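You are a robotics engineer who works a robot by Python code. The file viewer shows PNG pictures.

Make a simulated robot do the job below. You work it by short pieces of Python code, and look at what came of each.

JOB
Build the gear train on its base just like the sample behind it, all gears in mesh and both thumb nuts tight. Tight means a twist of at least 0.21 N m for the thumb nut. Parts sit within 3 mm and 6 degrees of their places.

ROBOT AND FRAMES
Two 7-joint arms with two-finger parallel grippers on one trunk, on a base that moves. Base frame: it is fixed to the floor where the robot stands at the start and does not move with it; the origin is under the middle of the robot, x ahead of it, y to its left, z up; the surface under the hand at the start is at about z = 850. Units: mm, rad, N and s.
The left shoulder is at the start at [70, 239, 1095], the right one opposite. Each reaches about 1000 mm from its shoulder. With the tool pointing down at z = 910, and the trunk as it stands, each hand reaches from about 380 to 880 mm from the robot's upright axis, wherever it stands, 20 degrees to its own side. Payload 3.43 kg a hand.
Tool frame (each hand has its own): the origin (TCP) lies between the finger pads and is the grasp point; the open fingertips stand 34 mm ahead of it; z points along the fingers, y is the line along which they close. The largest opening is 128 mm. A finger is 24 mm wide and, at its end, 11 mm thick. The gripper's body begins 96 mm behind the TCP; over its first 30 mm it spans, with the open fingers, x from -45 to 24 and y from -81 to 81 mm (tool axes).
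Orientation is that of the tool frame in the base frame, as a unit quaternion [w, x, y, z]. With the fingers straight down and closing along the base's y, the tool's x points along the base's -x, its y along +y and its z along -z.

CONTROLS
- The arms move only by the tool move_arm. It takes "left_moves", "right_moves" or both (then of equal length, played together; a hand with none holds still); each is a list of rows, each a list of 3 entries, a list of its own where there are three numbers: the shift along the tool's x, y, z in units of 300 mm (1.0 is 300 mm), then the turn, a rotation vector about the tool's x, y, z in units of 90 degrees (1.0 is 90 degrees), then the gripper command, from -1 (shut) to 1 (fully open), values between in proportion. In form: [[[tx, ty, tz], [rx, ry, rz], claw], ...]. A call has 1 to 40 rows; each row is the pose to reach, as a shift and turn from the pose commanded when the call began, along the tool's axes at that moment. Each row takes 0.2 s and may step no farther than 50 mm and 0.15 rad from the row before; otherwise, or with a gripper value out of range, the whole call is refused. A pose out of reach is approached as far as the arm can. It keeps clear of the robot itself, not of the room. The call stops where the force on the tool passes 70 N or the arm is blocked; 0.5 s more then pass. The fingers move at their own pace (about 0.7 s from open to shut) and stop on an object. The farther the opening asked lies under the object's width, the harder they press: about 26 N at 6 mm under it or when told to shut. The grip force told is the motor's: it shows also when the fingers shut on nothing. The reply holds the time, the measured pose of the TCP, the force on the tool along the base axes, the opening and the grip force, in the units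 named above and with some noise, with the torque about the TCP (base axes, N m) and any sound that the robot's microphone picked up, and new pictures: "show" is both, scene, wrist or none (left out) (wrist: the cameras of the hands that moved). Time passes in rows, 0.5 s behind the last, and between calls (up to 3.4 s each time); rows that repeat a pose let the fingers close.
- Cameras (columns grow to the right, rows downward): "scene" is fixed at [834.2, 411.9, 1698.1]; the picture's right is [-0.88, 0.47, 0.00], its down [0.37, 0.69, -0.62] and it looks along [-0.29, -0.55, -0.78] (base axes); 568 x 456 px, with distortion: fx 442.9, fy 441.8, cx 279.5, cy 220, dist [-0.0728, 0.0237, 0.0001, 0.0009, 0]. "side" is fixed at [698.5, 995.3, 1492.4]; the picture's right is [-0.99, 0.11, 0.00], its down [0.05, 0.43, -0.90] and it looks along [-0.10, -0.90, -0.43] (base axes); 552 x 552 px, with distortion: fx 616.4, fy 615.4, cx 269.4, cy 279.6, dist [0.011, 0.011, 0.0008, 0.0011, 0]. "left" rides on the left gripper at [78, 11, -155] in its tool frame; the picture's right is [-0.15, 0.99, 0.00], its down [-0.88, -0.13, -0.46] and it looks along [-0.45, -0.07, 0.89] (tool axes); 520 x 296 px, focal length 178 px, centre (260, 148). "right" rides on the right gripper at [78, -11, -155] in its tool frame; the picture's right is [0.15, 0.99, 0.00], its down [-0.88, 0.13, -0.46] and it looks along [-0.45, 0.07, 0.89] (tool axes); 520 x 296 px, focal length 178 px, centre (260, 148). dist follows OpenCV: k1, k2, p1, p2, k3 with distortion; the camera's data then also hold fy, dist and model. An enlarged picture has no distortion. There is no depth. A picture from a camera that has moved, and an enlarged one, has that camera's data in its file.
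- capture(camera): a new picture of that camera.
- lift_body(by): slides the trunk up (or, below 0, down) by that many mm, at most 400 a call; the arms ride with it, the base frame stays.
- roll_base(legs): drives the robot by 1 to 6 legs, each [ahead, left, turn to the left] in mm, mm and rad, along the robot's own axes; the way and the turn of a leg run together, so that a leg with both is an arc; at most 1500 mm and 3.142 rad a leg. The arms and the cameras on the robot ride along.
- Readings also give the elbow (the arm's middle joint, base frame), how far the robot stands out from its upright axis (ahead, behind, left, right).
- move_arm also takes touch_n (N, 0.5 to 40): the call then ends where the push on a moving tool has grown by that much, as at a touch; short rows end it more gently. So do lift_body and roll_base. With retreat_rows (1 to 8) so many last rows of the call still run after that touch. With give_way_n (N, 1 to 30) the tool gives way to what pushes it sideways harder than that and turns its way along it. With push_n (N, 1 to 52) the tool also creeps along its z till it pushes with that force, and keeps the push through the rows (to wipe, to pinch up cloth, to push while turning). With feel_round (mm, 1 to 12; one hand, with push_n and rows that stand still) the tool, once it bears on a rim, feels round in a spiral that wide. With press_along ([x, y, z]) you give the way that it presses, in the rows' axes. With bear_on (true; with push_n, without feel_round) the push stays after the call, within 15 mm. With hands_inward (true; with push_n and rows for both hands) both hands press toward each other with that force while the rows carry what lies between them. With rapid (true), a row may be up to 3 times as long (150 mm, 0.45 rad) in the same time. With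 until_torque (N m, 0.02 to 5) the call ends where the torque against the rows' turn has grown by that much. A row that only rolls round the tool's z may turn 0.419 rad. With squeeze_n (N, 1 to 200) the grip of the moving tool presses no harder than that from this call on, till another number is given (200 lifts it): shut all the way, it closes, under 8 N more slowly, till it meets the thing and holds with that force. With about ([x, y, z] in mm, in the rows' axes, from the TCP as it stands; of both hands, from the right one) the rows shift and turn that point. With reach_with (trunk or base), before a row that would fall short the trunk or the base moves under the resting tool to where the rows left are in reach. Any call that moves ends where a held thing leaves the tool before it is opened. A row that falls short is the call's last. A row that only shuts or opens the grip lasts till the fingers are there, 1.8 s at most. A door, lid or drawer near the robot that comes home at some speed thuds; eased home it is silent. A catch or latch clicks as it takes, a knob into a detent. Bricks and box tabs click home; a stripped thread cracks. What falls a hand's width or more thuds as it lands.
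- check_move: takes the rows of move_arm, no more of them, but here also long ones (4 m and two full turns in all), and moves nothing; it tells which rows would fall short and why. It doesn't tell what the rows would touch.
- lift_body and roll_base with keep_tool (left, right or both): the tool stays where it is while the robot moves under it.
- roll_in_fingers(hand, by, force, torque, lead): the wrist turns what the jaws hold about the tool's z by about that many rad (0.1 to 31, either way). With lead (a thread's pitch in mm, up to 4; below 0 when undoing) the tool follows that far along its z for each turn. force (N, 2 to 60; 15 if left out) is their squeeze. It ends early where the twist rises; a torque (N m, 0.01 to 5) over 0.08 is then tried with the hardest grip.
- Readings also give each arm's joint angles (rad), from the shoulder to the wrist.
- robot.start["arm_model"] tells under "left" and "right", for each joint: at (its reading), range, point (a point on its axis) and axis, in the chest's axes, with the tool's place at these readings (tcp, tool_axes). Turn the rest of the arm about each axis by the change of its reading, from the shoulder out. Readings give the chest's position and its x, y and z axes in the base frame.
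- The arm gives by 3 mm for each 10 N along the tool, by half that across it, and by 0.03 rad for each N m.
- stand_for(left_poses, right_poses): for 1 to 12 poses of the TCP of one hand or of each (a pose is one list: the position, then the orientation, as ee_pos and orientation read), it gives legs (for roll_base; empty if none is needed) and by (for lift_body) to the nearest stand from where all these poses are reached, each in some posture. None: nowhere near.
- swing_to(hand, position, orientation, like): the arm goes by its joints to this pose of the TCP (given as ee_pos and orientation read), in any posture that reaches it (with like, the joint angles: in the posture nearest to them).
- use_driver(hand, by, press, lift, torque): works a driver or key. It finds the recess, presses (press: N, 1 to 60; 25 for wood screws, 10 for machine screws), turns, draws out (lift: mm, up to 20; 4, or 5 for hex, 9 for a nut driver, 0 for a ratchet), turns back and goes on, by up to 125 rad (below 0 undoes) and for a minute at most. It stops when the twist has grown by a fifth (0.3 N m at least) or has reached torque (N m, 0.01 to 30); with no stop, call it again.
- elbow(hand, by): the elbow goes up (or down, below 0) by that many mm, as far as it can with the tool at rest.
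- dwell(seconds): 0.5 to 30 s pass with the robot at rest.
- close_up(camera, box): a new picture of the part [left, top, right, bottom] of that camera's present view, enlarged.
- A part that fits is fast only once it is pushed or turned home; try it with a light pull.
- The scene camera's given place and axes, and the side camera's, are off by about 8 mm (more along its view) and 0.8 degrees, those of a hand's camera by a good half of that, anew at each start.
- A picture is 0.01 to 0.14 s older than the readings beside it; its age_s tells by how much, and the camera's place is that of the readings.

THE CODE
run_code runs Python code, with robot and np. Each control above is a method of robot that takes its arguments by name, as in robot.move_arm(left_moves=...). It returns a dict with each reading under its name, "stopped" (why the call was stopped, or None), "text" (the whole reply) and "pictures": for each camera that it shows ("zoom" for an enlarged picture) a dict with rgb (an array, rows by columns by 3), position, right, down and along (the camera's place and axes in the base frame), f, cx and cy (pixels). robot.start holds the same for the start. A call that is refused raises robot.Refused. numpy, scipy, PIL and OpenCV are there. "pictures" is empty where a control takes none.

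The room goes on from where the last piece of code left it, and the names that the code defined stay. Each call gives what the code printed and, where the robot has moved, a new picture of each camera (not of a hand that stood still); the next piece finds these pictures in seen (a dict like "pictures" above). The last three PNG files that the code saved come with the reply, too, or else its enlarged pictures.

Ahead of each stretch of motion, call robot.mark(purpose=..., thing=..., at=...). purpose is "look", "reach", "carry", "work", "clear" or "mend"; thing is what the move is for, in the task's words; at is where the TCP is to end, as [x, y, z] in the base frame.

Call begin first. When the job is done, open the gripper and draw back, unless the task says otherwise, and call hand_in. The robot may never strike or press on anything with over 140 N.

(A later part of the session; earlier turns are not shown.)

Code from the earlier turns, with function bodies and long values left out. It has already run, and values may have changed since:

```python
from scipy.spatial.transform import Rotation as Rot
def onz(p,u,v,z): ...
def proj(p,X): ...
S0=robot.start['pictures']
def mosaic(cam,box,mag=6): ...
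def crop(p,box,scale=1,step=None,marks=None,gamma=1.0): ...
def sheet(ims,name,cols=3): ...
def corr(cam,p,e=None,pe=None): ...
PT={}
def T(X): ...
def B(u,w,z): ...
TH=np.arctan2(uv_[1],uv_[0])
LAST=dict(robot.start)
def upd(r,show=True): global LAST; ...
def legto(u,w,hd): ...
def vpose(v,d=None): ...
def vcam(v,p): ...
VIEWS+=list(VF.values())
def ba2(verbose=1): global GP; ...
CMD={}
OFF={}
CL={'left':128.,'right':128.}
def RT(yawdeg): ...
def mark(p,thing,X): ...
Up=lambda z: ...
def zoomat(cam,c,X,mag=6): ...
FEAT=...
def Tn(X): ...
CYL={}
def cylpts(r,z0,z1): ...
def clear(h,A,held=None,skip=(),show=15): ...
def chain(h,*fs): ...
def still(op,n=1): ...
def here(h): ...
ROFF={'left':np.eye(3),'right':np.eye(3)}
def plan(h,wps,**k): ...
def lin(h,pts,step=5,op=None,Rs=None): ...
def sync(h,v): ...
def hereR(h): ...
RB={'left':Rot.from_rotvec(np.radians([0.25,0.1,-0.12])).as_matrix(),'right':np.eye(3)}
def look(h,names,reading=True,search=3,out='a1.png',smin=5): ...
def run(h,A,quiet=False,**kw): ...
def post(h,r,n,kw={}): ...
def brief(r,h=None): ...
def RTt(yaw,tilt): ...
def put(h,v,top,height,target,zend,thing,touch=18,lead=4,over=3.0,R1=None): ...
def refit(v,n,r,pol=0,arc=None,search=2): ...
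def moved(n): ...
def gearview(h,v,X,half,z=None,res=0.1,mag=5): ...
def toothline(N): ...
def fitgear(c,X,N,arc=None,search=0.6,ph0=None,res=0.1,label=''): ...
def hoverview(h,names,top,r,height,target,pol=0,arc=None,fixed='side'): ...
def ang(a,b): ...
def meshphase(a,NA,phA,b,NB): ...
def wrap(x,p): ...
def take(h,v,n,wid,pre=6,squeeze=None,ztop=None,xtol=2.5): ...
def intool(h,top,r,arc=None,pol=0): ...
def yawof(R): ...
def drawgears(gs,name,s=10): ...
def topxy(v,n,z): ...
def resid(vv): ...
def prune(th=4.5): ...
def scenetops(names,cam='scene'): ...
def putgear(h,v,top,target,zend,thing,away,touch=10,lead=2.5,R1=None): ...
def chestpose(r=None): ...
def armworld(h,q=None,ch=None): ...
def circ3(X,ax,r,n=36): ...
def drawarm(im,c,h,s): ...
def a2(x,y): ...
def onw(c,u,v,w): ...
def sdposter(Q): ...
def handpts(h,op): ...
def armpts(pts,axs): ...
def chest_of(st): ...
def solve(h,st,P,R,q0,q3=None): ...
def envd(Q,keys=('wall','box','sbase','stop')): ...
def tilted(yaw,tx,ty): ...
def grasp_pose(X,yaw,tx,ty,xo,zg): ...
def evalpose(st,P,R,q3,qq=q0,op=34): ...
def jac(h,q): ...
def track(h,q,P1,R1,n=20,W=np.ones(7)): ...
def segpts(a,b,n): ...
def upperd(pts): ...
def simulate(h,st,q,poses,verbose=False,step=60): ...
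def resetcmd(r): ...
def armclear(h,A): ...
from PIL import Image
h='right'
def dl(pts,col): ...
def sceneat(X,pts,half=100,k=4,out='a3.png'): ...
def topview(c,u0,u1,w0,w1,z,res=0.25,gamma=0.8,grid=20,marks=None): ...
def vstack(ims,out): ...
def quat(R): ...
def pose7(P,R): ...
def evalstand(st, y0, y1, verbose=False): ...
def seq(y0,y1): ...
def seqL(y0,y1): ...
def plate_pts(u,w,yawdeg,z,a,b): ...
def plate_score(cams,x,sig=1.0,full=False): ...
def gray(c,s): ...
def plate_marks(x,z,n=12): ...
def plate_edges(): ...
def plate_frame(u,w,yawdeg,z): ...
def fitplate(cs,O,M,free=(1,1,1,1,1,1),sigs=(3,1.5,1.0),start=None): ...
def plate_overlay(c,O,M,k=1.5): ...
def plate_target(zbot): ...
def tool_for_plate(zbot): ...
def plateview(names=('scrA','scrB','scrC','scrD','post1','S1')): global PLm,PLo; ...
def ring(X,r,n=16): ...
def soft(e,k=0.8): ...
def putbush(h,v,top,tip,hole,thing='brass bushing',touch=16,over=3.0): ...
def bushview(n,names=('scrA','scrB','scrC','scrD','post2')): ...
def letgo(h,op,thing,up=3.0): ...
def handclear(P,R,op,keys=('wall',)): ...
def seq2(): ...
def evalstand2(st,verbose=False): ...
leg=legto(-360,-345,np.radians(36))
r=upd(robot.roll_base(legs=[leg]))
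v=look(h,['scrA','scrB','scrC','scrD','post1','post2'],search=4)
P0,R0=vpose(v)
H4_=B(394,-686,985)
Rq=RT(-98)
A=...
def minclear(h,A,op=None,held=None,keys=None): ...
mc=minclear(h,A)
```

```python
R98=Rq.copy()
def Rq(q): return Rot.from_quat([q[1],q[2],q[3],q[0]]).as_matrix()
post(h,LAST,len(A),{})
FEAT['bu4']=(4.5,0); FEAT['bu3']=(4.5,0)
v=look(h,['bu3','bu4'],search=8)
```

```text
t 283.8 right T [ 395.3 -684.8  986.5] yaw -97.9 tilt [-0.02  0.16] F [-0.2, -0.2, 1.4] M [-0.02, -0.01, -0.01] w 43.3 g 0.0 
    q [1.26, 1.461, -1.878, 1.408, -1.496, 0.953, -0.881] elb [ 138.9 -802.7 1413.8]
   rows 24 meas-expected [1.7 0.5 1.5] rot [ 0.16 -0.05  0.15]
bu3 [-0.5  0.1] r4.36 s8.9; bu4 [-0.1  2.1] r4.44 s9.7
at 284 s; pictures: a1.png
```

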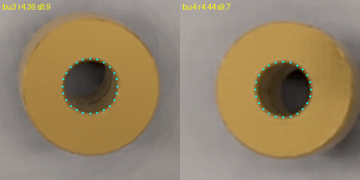

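```python
ob=v['obs'].pop('bu4'); VIEWS.append(v); ba2(0); c=vcam(v,v['z']['bu4'])
PT['bu4']=onz(c,ob[0]*c['f']+c['cx'],ob[1]*c['f']+c['cy'],864.9); print(T(PT['bu4']),T(PT['bu3']))
P0,R0=sync(h,v)
Pg=PT['bu4']+Up(27.3)
A=plan(h,[(Pg+Up(45)+B(3,-5,0)-B(0,0,0),R98,38,25),(Pg+Up(18),R98,38,8),(Pg,R98,38,0)],vmax=30,acc=12,vend=6)
clear(h,A,show=30); armclear(h,A)
mark('reach','brass bushing',Pg)
r=run(h,A)
v=look(h,['bu3','bu4'],search=5)
```

```text
[ 385.8 -673.9  864.9] [ 446.1 -574.5  866.7]
pose [ 395.  -684.9  986.9] OFF [1.3 0.6 1.9] ROFF [ 0.19 -0.09  0.1 ]
clear 7 {'table': (8.3, 7), 'poster': (14.8, 3.7)} | every row is in reach
arm: forearm 18@5 upper 189@6 joint margin 0.62@6 [ 1.09  1.31 -1.94  1.27 -1.42  0.74 -0.89] [ 170. -763. 1373.]
t 285.6 right T [ 385.  -672.5  890.3] yaw -98.0 tilt [ 0.23 -0.46] F [-0.5, -0.8, -0.9] M [-0.01, 0.01, -0.02] w 38.2 g 0.0 
    q [1.072, 1.314, -1.915, 1.271, -1.431, 0.742, -0.887] elb [ 166.2 -763.2 1372.2]
   rows 7 meas-expected [-0.1  1.6 -1.9] rot [-0.33 -0.11  0.15]
bu3 [-0.5  0.3] r4.28 s8.7; bu4 [-0.1  0.5] r4.56 s11.4
at 286 s; pictures: scene, right, side, a1.png
```

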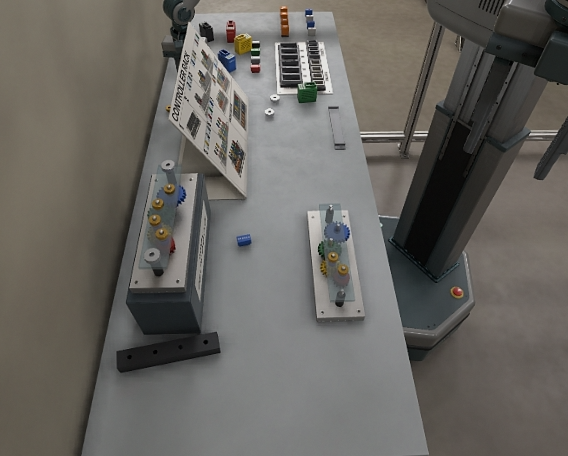

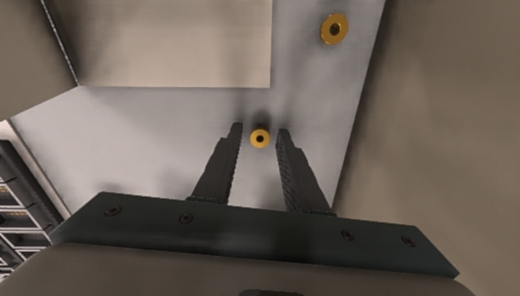

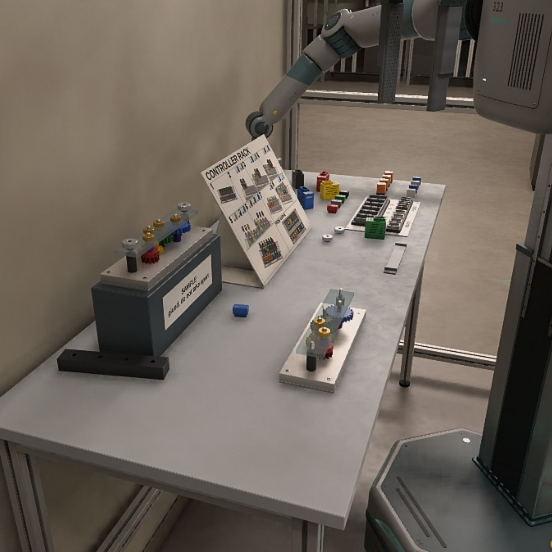

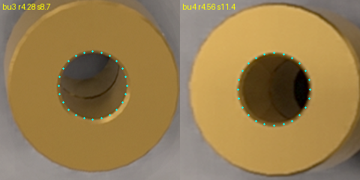

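```python
vb4=v; mb4=mosaic('right',[230,0,420,230],mag=3)
top=take(h,v,'bu4',22,ztop=26.6)
scenetops(['S1','S2'])
for n in ('S1','S2'): print(n,T(PT[n]),T(PT[n+'sc']))
PT['S2']=PT['S2sc'].copy()
Rp=RT(-80); H=PT['S2']+Up(15+6)-Rp@top
P0=here(h); R0=hereR(h)
held=(22,cylpts(11,top[2],top[2]+15))
A=plan(h,[(P0+Up(25)+B(2,-3,0)-B(0,0,0),R98,0,12),(B(394,-688,985),R98,0,30),(B(392,-697,1075),R98,0,40),(B(300,-700,1095),R98,0,45),(B(215,-600,1095),RT(-92),0,80),(H+Up(28),Rp,0,24),(H,Rp,0,0)],vmax=48,acc=14,vend=5)
clear(h,A,held=held,show=25); armclear(h,A); mc=minclear(h,A); print(mc)
if mc>12:
    mark('carry','brass bushing',H)
    r=run(h,A)
    v,top2=hoverview(h,['scrA','scrB','scrC','scrD','post2'],top,10.9,15,'S2')
```

```text
pose [ 385.4 -673.1  891. ] OFF [1.3 1.5 0.7] ROFF [-0.18 -0.12  0.14]
top in tool [-0.288  0.543 26.097]
t 286.1 right T [ 385.5 -672.7  890.6] yaw -98.0 tilt [ 0.14 -0.39] F [-0.7, 0.0, -0.2] M [-0.02, -0.01, 0.04] w 21.0 g 26.1 
    q [1.072, 1.314, -1.913, 1.269, -1.429, 0.744, -0.89] elb [ 165.1 -763.2 1372. ]
   rows 1 meas-expected [ 0.2  0.3 -0.4] rot [-0.23 -0.05  0.15]
S1 [-1.4 -1.3] 2.86 9.9
S2 [ 0.9 -0.5] 2.78 10.4
S1 [-10.8 -53.5 927.6] [-10.5 -53.8 927.6]
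S2 [  9.8 -14.5 927.6] [  9.7 -14.4 927.6]
clear 28 {'table': (3.0, 0.0), 'S2': (11.2, 28), 'poster': (15.3, 2.0), 'plate': (22.6, 28), 'S1': (23.6, 28), 'B3': (23.6, 28)} | every row is in reach
arm: forearm 19@0 upper 163@20 joint margin 0.14@13 [ 1.19  0.15 -1.74  1.65 -1.97  1.39  0.45] [ 177. -299. 1284.]
15.515199778877724
t 292.9 right T [  7.8 -13.9 974.3] yaw -80.0 tilt [0.05 0.1 ] F [0.5, 0.0, 0.0] M [-0.02, 0.0, 0.03] w 20.9 g 26.2 
    q [1.196, 0.159, -1.756, 1.676, -1.979, 1.379, 0.469] elb [ 178.7 -298.6 1289.1]
   rows 28 meas-expected [-1.5  1.  -0.4] rot [ 0.07 -0.09 -0.01]
scrA [ 0.3 -1. ] r2.06 s11.6; scrB [ 0.1 -1. ] r2.06 s12.5; scrC [0.3 0.1] r2.10 s11.7; scrD outside; post2 outside
in hand [-0.23  0.13 26.1 ] r 10.64 s 9.4
bottom-target [-2.6 -0.7  5.4]
at 293 s; pictures: scene, right, side, a1.png, a2.png
```

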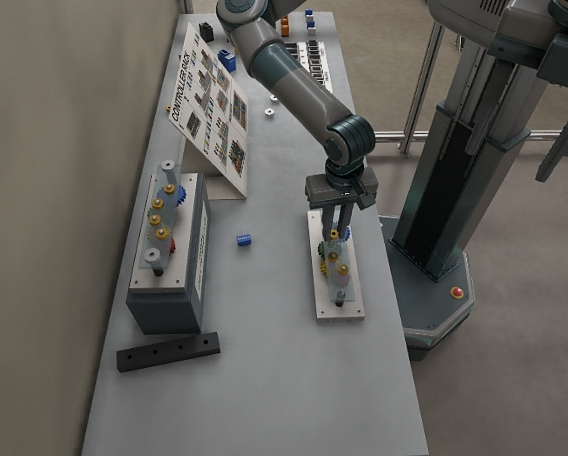

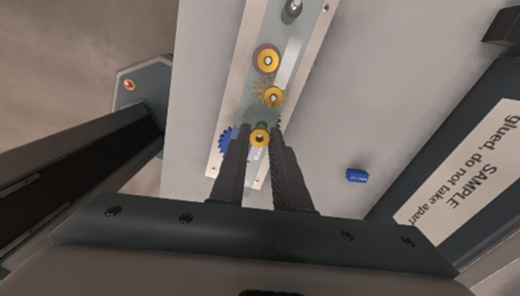

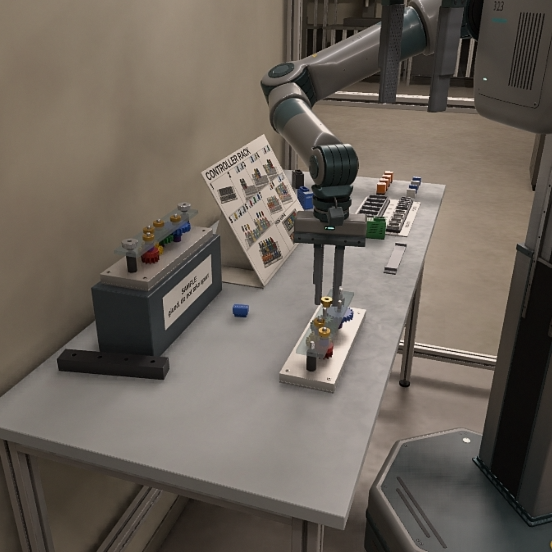

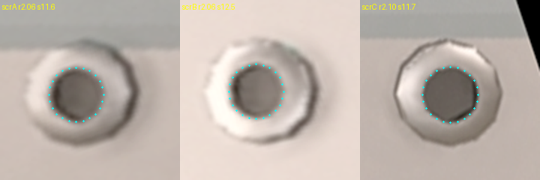

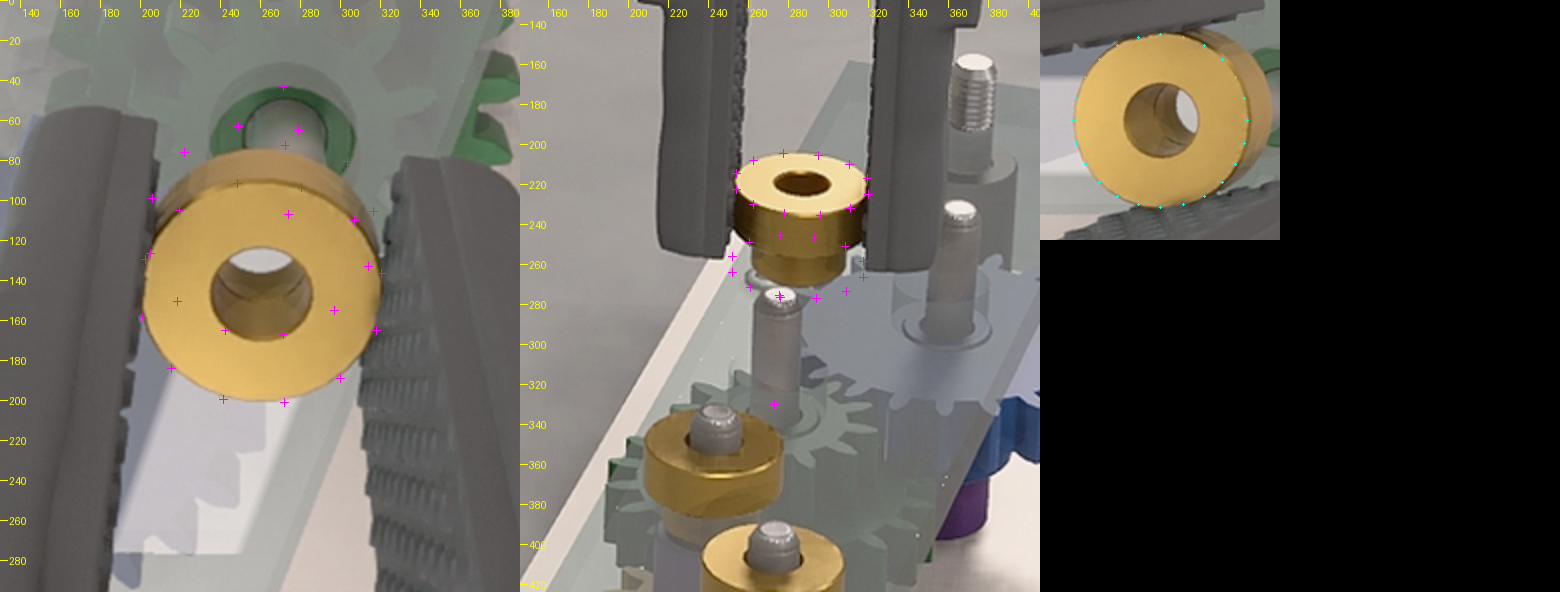

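```python
def approach(h,v,top,height,tip,thing,gap=2.0,k=1.3):
    P,R=sync(h,v); bot=P+R@top-Up(height); d1=soft(PT[tip]-bot,k); zt=PT[tip][2]-bot[2]
    mark('carry',thing,P+d1+Up(zt+gap))
    return run(h,lin(h,[P+d1+Up(zt+gap)],step=2.5),touch_n=8)
r=approach(h,v,top2,15,'S2','brass bushing',gap=2.5)
v,top2=hoverview(h,['scrA','scrB','scrC','post1'],top,10.7,15,'S2')
```

```text
pose [  6.9 -15.  974.1] OFF [-1.5  2.   0.1] ROFF [ 0.16 -0.15  0.  ]
t 293.7 right T [  9.4 -13.8 971.9] yaw -80.0 tilt [0.05 0.1 ] F [-0.4, -0.4, 0.0] M [-0.01, 0.04, 0.02] w 20.9 g 25.4 
    q [1.194, 0.159, -1.758, 1.665, -1.979, 1.374, 0.461] elb [ 178.1 -301.6 1288.8]
   rows 2 meas-expected [1.5 0.2 0.7] rot [ 0.07 -0.09 -0.01]
scrA [-0.2 -1. ] r2.06 s12.1; scrB [-0.4 -1.1] r2.06 s11.9; scrC [-0.1  0. ] r2.14 s11.6; post1 [3.2 2. ] r2.52 s2.0
in hand [-0.19  0.14 26.1 ] r 10.64 s 9.2
bottom-target [-0.4  0.   2.8]
at 294 s; pictures: scene, side, a1.png, a2.png
```

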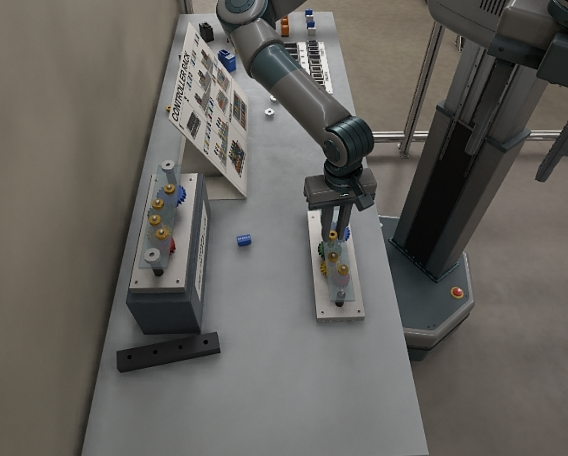

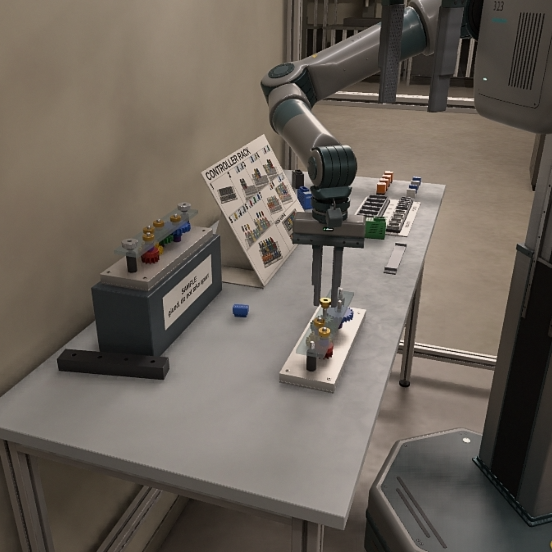

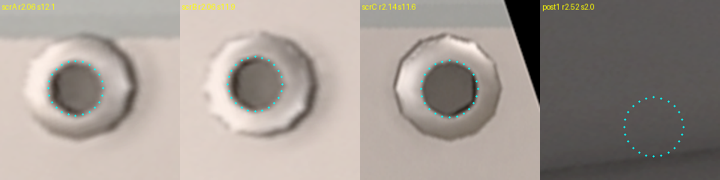

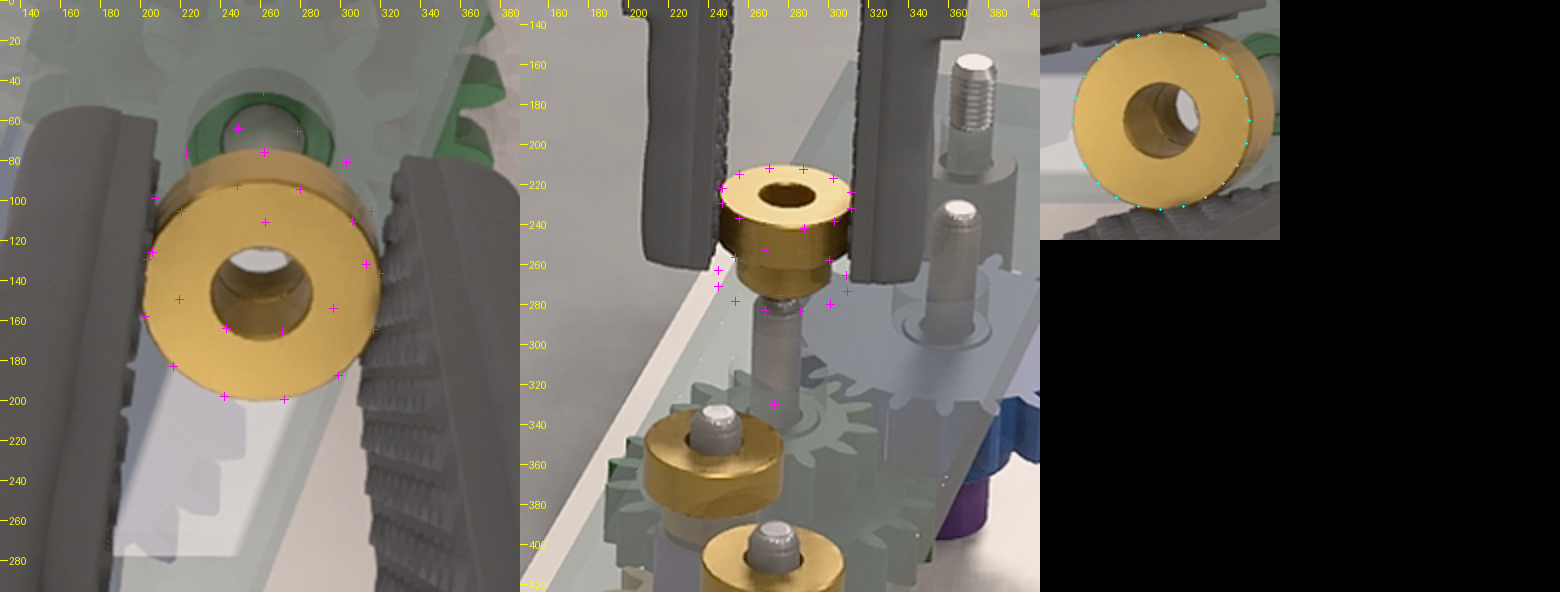

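```python
PT['H2']=PT['H2']+B(-0.2,-0.3,0)-B(0,0,0)
E=putbush(h,v,top2,'S2','H2',over=2.5); bushview('H2')
```

```text
pose [  9.1 -14.3 971.5] OFF [-0.6  1.9  0.4] ROFF [ 0.08 -0.14 -0.  ]
t 295.9 right T [  8.8 -13.4 949.6] yaw -79.9 tilt [0.   0.26] F [0.3, 1.2, 8.6] M [0.0, 0.09, -0.01] w 20.9 g 26.3 
    q [1.162, 0.154, -1.772, 1.623, -2.004, 1.342, 0.44] elb [ 170.4 -300.  1276.2]
   rows 9 meas-expected [0.1 0.6 4.2] rot [ 0.23 -0.11  0.06]
above its seat by 1.7 []
at 296 s; pictures: scene, right, side, a3.png
```

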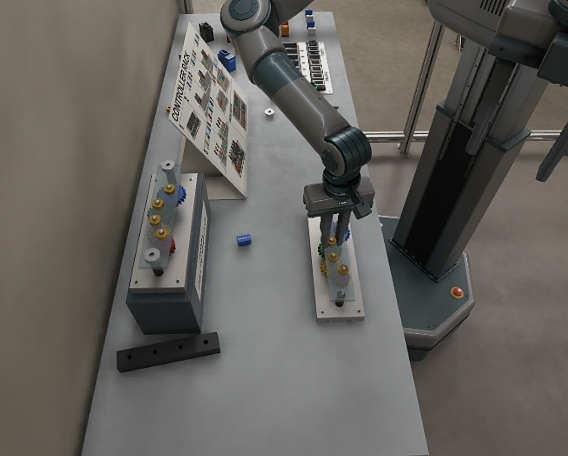

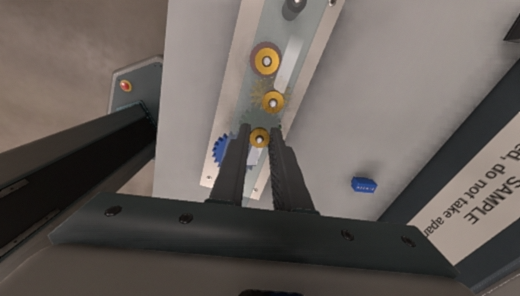

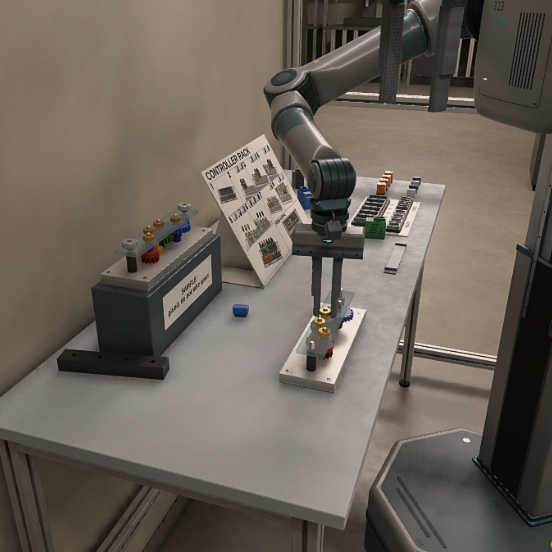

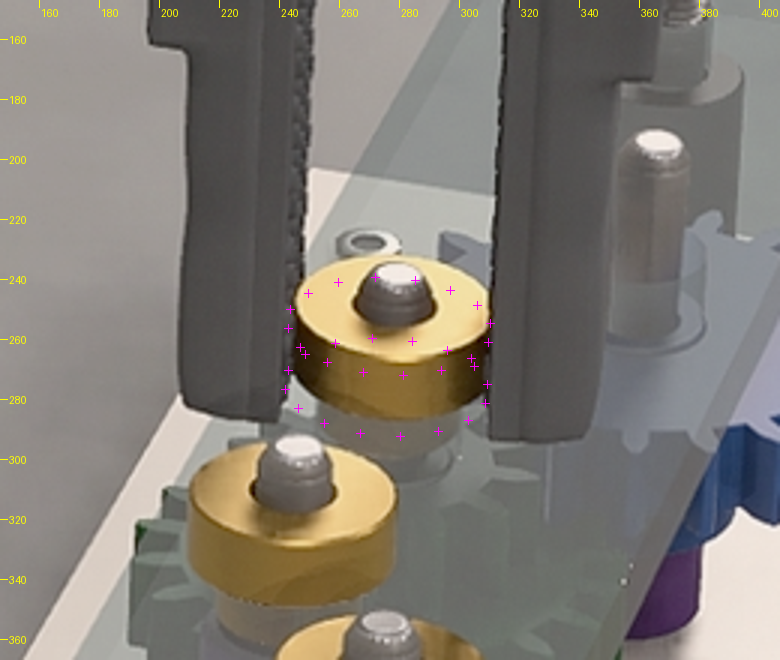

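```python
PT['B2']=PT['H2']+Up(8); CYL['B2']=11; CYL.pop('S2',None)
P0=here(h); R0=hereR(h)
mark('clear','brass bushing',P0+Up(30))
r=run(h,still(32)); ROFF[h]=RB[h]
PT['bu3'][2]=864.9; w3=T(PT['bu3'])[1]
Hh=B(428,w3,1040)
A=plan(h,[(P0+Up(42),R0,34,15),(B(250,-430,1170),RT(-88),36,80),(B(428,w3,1178),RT(-90),36,22),(Hh,RT(-90),36,0)],vmax=46,acc=14,vend=6)
clear(h,A,show=30); armclear(h,A); mc=minclear(h,A); print(mc)
if mc>8:
    mark('reach','brass bushing',PT['bu3']+Up(27))
    r=run(h,A)
    v=look(h,['bu3','nut1','nut2'],search=5); bushview('H2')
```

```text
t 297.4 right T [  9.1 -13.8 949.7] yaw -79.9 tilt [0. 0.] F [-0.2, -0.4, 0.1] M [0.04, 0.0, -0.02] w 31.6 g 0.1 
    q [1.162, 0.152, -1.773, 1.627, -2.004, 1.347, 0.443] elb [ 170.4 -300.  1276.2]
   rows 1 meas-expected [0.2 0.1 4.3] rot [ 0.   -0.    0.06]
clear 25 {'plate': (-2.6, 0.0), 'B2': (4.9, 0.0), 'G': (5.6, 0.0), 'Bl': (5.6, 0.0), 'wall': (10.0, 19.0), 'B3': (18.4, 0.0), 'Gb': (18.6, 0.0), 'S1': (19.4, 1.4), 'P3': (20.7, 0.0), 'Y': (21.1, 0.0), 'poster': (24.3, 15.6)} | every row is in reach
arm: forearm 25@24 upper 163@0 joint margin 0.28@10 [ 1.33  1.34 -1.74  1.44 -1.57  1.16 -0.84] [ 177. -757. 1410.]
10.000000000000114
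t 303.7 right T [ 428.  -574.  1038.7] yaw -90.0 tilt [0.03 0.26] F [-0.2, 0.4, 0.5] M [0.02, -0.02, 0.02] w 34.9 g 0.1 
    q [1.325, 1.335, -1.744, 1.445, -1.576, 1.148, -0.831] elb [ 174.7 -759.7 1414.6]
   rows 25 meas-expected [ 0.1  0.3 -1.3] rot [ 0.22 -0.13  0.01]
bu3 [-0.7 -0.6] r4.32 s8.5; nut1 [-5.2 -0.3] r5.35 s2.0; nut2 [-1.6 -0.4] r4.51 s11.5
at 304 s; pictures: scene, right, side, a1.png, a3.png
```

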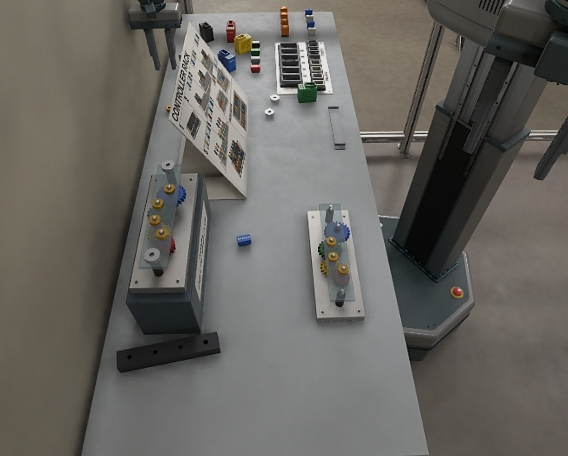

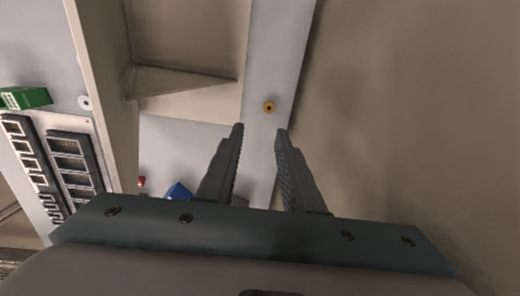

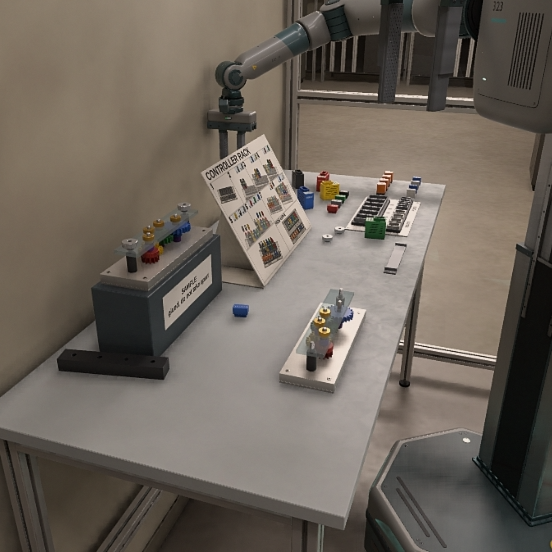

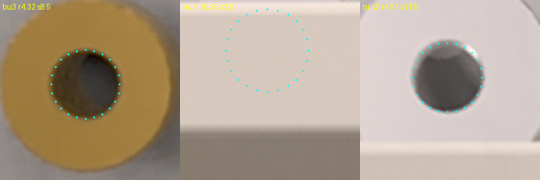

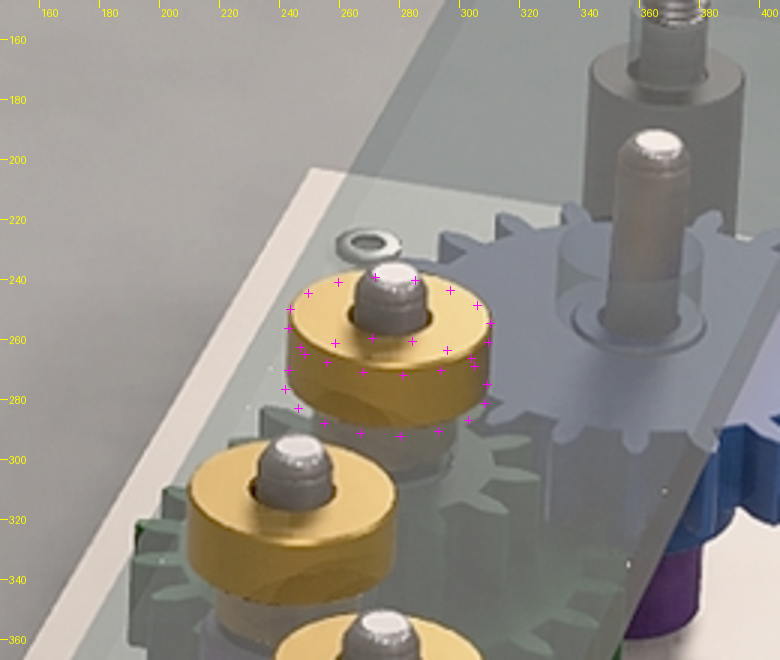

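```python
ob=v['obs'].get('bu3'); VIEWS.append(v); ba2(0); print(T(PT['bu3'])); c=vcam(v,v['z']['bu3'])
X3=onz(c,ob[0]*c['f']+c['cx'],ob[1]*c['f']+c['cy'],864.9); print(T(X3)); w3=T(X3)[1]
P0,R0=sync(h,v)
Pg,Rg=grasp_pose(X3-Up(3.75),-90,-8,0,0,29.9); print(T(Pg))
A=plan(h,[(B(427.5,w3,975),RT(-90),36,12),(B(438.5,w3,932),Rg,36,12),(Pg,Rg,36,0)],vmax=20,acc=8,vend=4)
clear(h,A,show=30); armclear(h,A); mc=minclear(h,A); print(mc)
print(np.round([T(CMD[h][0]+OFF[h]+CMD[h][1]@a[:3]) for a in A],1).tolist())
if mc>8:
    mark('reach','brass bushing',Pg)
    r=run(h,A)
    v=look(h,['bu3'],search=5)
```

```text
[ 445.8 -574.3  866.8]
[ 445.9 -574.8  864.9]
pose [ 428.  -574.4 1038.7] OFF [-0.6  1.8 -1. ] ROFF [ 0.21 -0.24  0.04]
[ 441.7 -574.8  890.8]
clear 12 {'table': (3.2, 12), 'poster': (8.6, 4.8), 'wall': (10.0, 12)} | every row is in reach
arm: forearm 7@11 upper 133@11 joint margin 0.74@11 [ 1.08  1.17 -1.82  1.24 -1.67  0.74 -0.76] [ 197. -713. 1348.]
8.67683845727242
[[427.9, -574.4, 1034.6], [427.9, -574.5, 1023.8], [427.7, -574.6, 1006.7], [427.6, -574.7, 988.3], [429.0, -574.8, 970.0], [433.2, -574.8, 952.6], [437.4, -574.8, 935.2], [439.5, -574.8, 919.7], [440.4, -574.8, 907.4], [441.1, -574.8, 898.5], [441.6, -574.8, 893.0], [441.7, -574.8, 890.8]]
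t 306.4 right T [ 441.9 -574.6  891.9] yaw -90.1 tilt [ 7.94 -0.27] F [-0.2, -0.9, -0.8] M [0.02, -0.01, -0.03] w 34.9 g 0.0 
    q [1.054, 1.176, -1.782, 1.253, -1.689, 0.754, -0.759] elb [ 193.3 -718.4 1350.2]
   rows 12 meas-expected [0.2 0.  1.1] rot [-0.01 -0.09 -0.05]
bu3 [-0.1 -0.3] r4.40 s9.2
at 306 s; pictures: scene, right, side, a1.png
```

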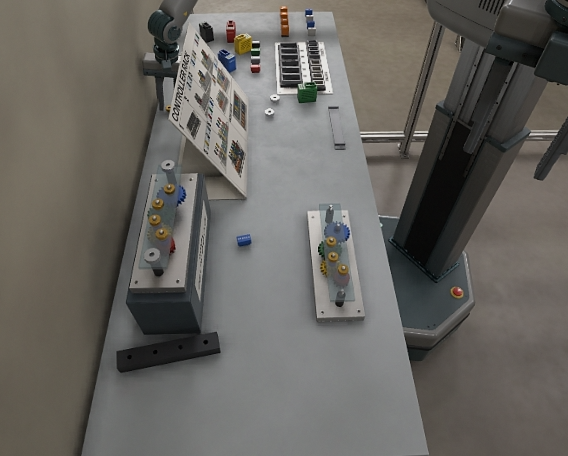

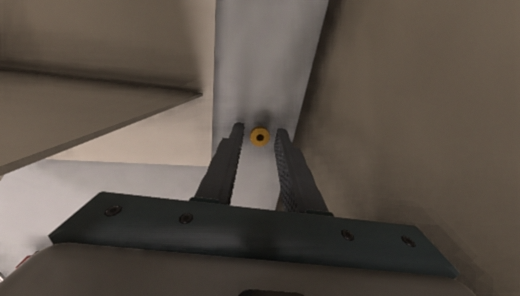

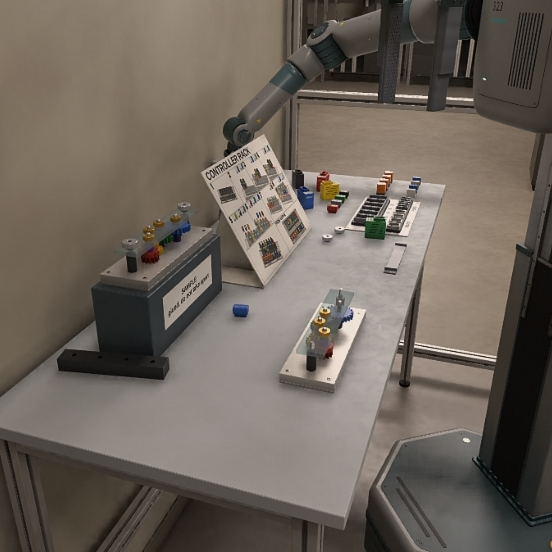

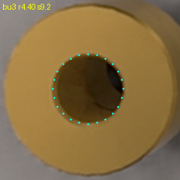

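```python
ob=v['obs']['bu3']; VIEWS.append(v); ba2(0); P,R=sync(h,v); c=vcam(v,v['z']['bu3'])
Y=onz(c,ob[0]*c['f']+c['cx'],ob[1]*c['f']+c['cy'],864.9); print('flange middle in tool',R.T@(Y-Up(3.75)-P))
r=run(h,still(0)); moved('bu3'); ROFF[h]=RB[h]
z=robot.close_up(camera='right',box=[220,112,300,158])['pictures']['zoom']
zc=zoomat('scene',corr('scene',S0['scene']),Y)
sheet([Image.fromarray(z['rgb']).resize((1040,592),Image.LANCZOS),Image.fromarray(zc['rgb'])],'a1.png',2)
```

```text
pose [ 441.8 -575.3  892.7] OFF [-0.9  1.3  1. ] ROFF [ 0.02 -0.11 -0.06]
flange middle in tool [ 0.157 -0.035 31.897]
t 307.1 right T [ 442.3 -574.5  892.2] yaw -90.1 tilt [ 7.84 -0.21] F [0.8, 1.1, -0.5] M [-0.01, -0.01, -0.01] w 21.2 g 26.0 
    q [1.054, 1.176, -1.782, 1.251, -1.686, 0.756, -0.763] elb [ 193.3 -718.4 1350.2]
   rows 1 meas-expected [ 0.8  0.4 -0.5] rot [ 0.08 -0.03 -0.04]
at 307 s; pictures: scene, right, side
```

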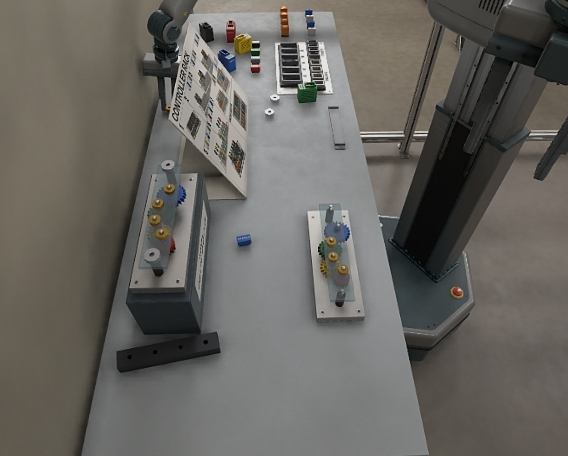

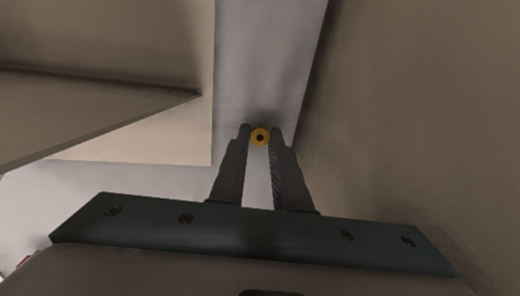

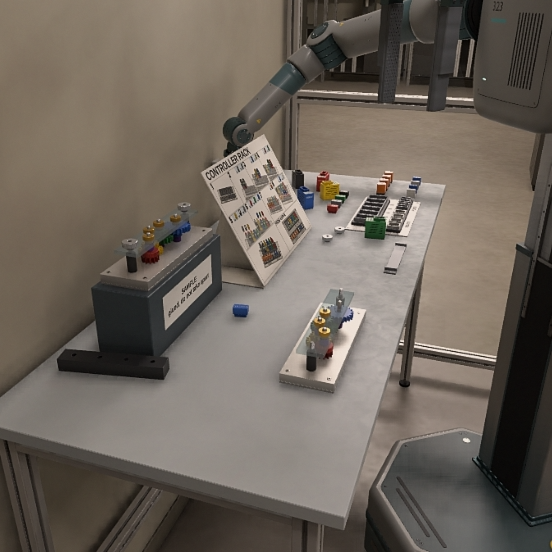

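```python
z=robot.close_up(camera='right',box=[220,112,300,158])['pictures']['zoom']
zc=zoomat('scene',corr('scene',S0['scene']),Y)
S_=Image.new('RGB',(1608,592)); S_.paste(Image.fromarray(z['rgb']).resize((1040,592),Image.LANCZOS),(0,0)); S_.paste(Image.fromarray(zc['rgb']),(1040,0)); S_.save('b1.png')
```

```text
at 307 s; pictures: b1.png
```

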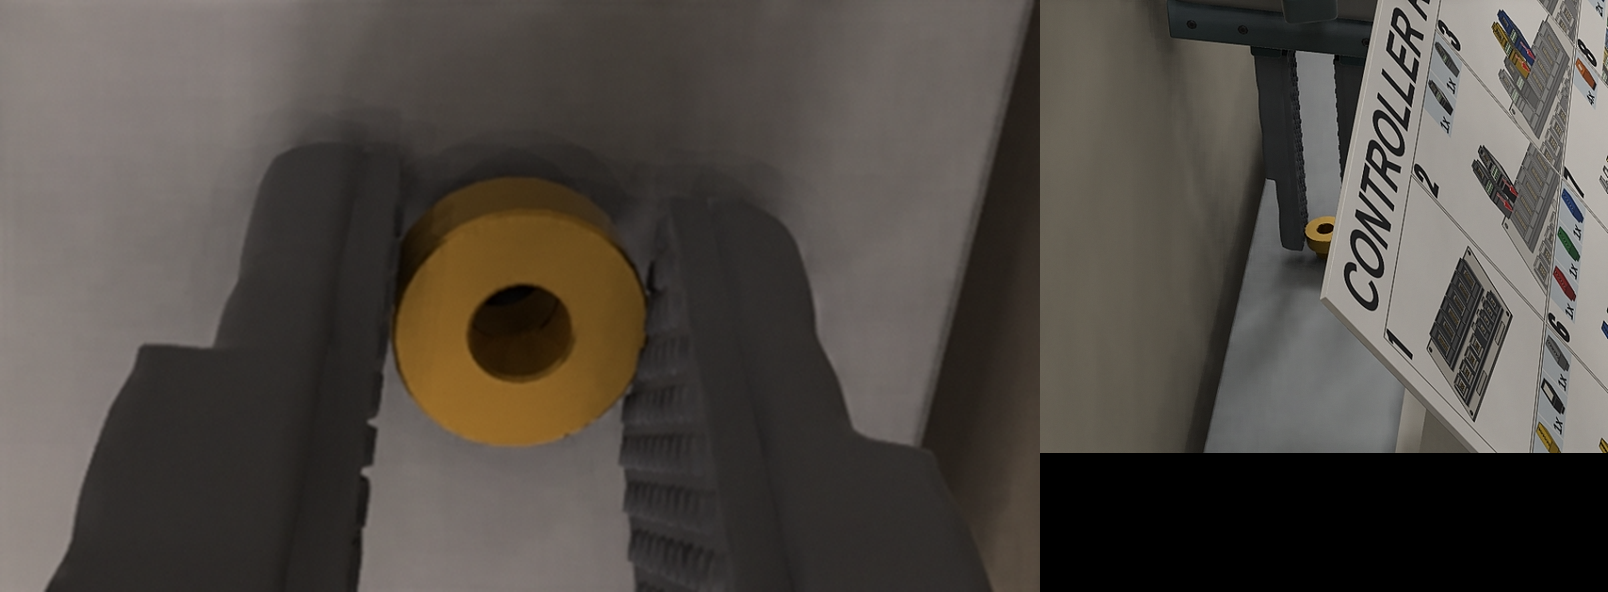

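```python
top=np.array([0.2,0.3,28.0])
scenetops(['S1']); print(T(PT['S1']),T(PT['S1sc'])); PT['S1']=(PT['S1']+PT['S1sc'])/2
Rp=tilted(-85,-5,0); H=PT['S1']+Up(15+9)-Rp@top
P0=here(h); R0=hereR(h)
held=(22,cylpts(11,top[2],top[2]+15))
A=plan(h,[(B(439,w3,932),R0,0,12),(B(428.5,w3,975),RT(-90),0,12),(B(428.5,w3,1060),RT(-90),0,12)],vmax=22,acc=8,vend=40)
A=chain(h,lambda:plan(h,[(B(439,w3,932),R0,0,12),(B(428.5,w3,975),RT(-90),0,12),(B(428,w3,1180),RT(-90),0,22),(B(250,-430,1175),RT(-88),0,80),(H+Up(26),Rp,0,22),(H,Rp,0,0)],vmax=36,acc=5,vend=5))
clear(h,A,held=held,show=25); armclear(h,A); mc=minclear(h,A); print(mc)
print(np.round([T(CMD[h][0]+OFF[h]+CMD[h][1]@a[:3]) for a in A],1).tolist())
```

```text
S1 [-1.3 -1.3] 2.86 10.1
[-10.8 -53.5 927.6] [-10.5 -53.8 927.6]
clear 35 {'table': (1.8, 0.0), 'poster': (8.5, 5.4), 'wall': (9.5, 6.1), 'S1': (12.7, 35), 'plate': (24.7, 35)} | every row is in reach
arm: forearm 10@0 upper 137@0 joint margin 0.23@21 [ 1.17  0.18 -1.77  1.84 -2.1   1.49  0.7 ] [ 180. -311. 1275.]
8.862313398803344
[[441.5, -575.2, 897.0], [440.8, -575.1, 905.9], [439.9, -575.0, 919.8], [437.3, -574.8, 938.5], [431.9, -574.8, 961.2], [428.5, -574.8, 989.7], [428.4, -574.8, 1023.4], [428.3, -574.8, 1059.2], [428.2, -574.8, 1095.1], [428.1, -574.8, 1131.0], [427.2, -574.1, 1166.7], [403.8, -555.1, 1179.3], [376.0, -532.5, 1178.5], [348.2, -509.9, 1177.8], [320.4, -487.3, 1177.0], [293.0, -464.3, 1175.5], [267.0, -439.9, 1171.5], [242.9, -414.2, 1164.8], [220.9, -387.6, 1155.3], [201.1, -360.2, 1143.5], [181.8, -332.6, 1131.1], [162.5, -305.1, 1118.7], [143.2, -277.5, 1106.2], [123.9, -250.0, 1093.8], [104.6, -222.4, 1081.4], [85.3, -194.9, 1069.0], [66.0, -167.3, 1056.6], [46.7, -139.8, 1044.1], [28.5, -113.9, 1032.4], [13.0, -91.7, 1022.5], [0.2, -73.4,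 1014.2], [-9.1, -60.2, 1004.8], [-12.8, -54.9, 992.6], [-13.4, -54.1, 983.8], [-13.4, -54.1, 979.5]]
at 307 s; pictures: scene, side, 1219_zoom.png
```

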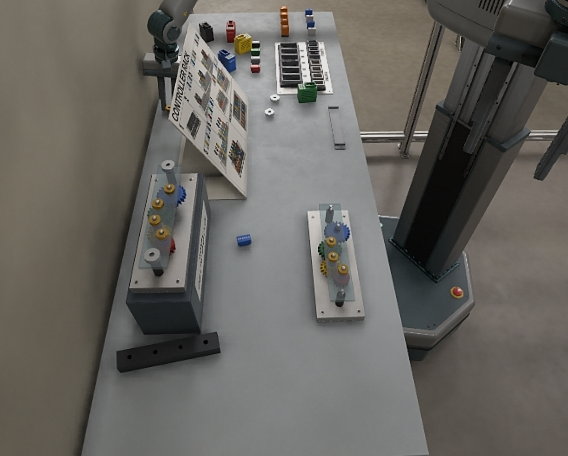

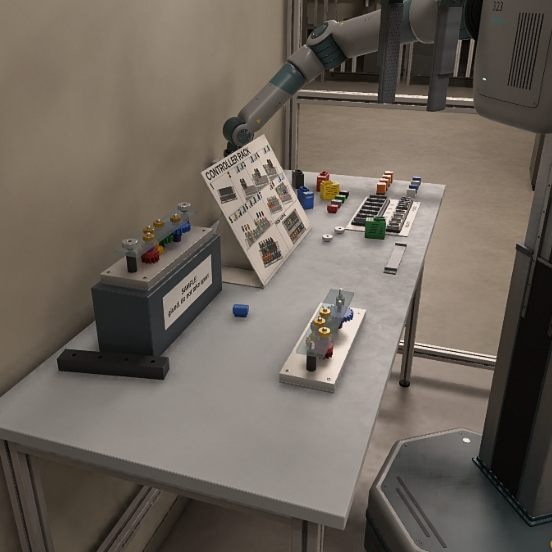

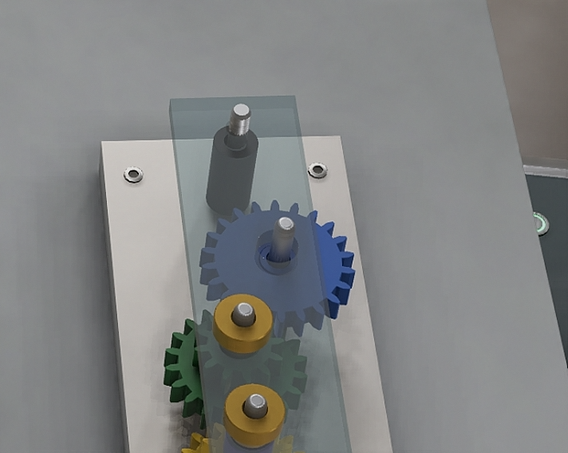

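```python
mark('carry','brass bushing',H)
r=run(h,A)
v,top2=hoverview(h,['scrA','scrB','scrC','post1'],top,10.7,15,'S1')
P,R=vpose(v); Xb=P+R@top2
zs=zoomat('side',corr('side',S0['side']),Xb); czs=corr('side',zs); u,w_=proj(czs,Xb-Up(10))[0]
pts=np.vstack([ring(Xb,11),ring(Xb-Up(7.5),11),ring(Xb-Up(15),7.2),PT['S1']])
crop(czs,[u-70,w_-60,u+70,w_+70],6,20,marks=proj(czs,pts),gamma=0.7).save('b2.png')
```

```text
t 315.4 right T [-13.3 -54.9 978.5] yaw -85.0 tilt [5.1  0.39] F [0.0, 0.1, 0.5] M [0.01, -0.01, 0.0] w 21.2 g 26.2 
    q [1.183, 0.183, -1.785, 1.852, -2.093, 1.478, 0.719] elb [ 182.  -312.1 1279. ]
   rows 35 meas-expected [-0.3 -0.7 -1. ] rot [-0.1  -0.09  0.03]
scrA [ 2.4 -0.5] r2.30 s2.4; scrB [-3.3  3.2] r2.14 s3.8; scrC outside; post1 [ 0.1 -1.3] r3.00 s7.8
in hand [ 0.19  0.46 28.01] r 10.68 s 7.8
bottom-target [1.1 0.2 7.9]
at 315 s; pictures: scene, right, side, a1.png, a2.png, b2.png
```

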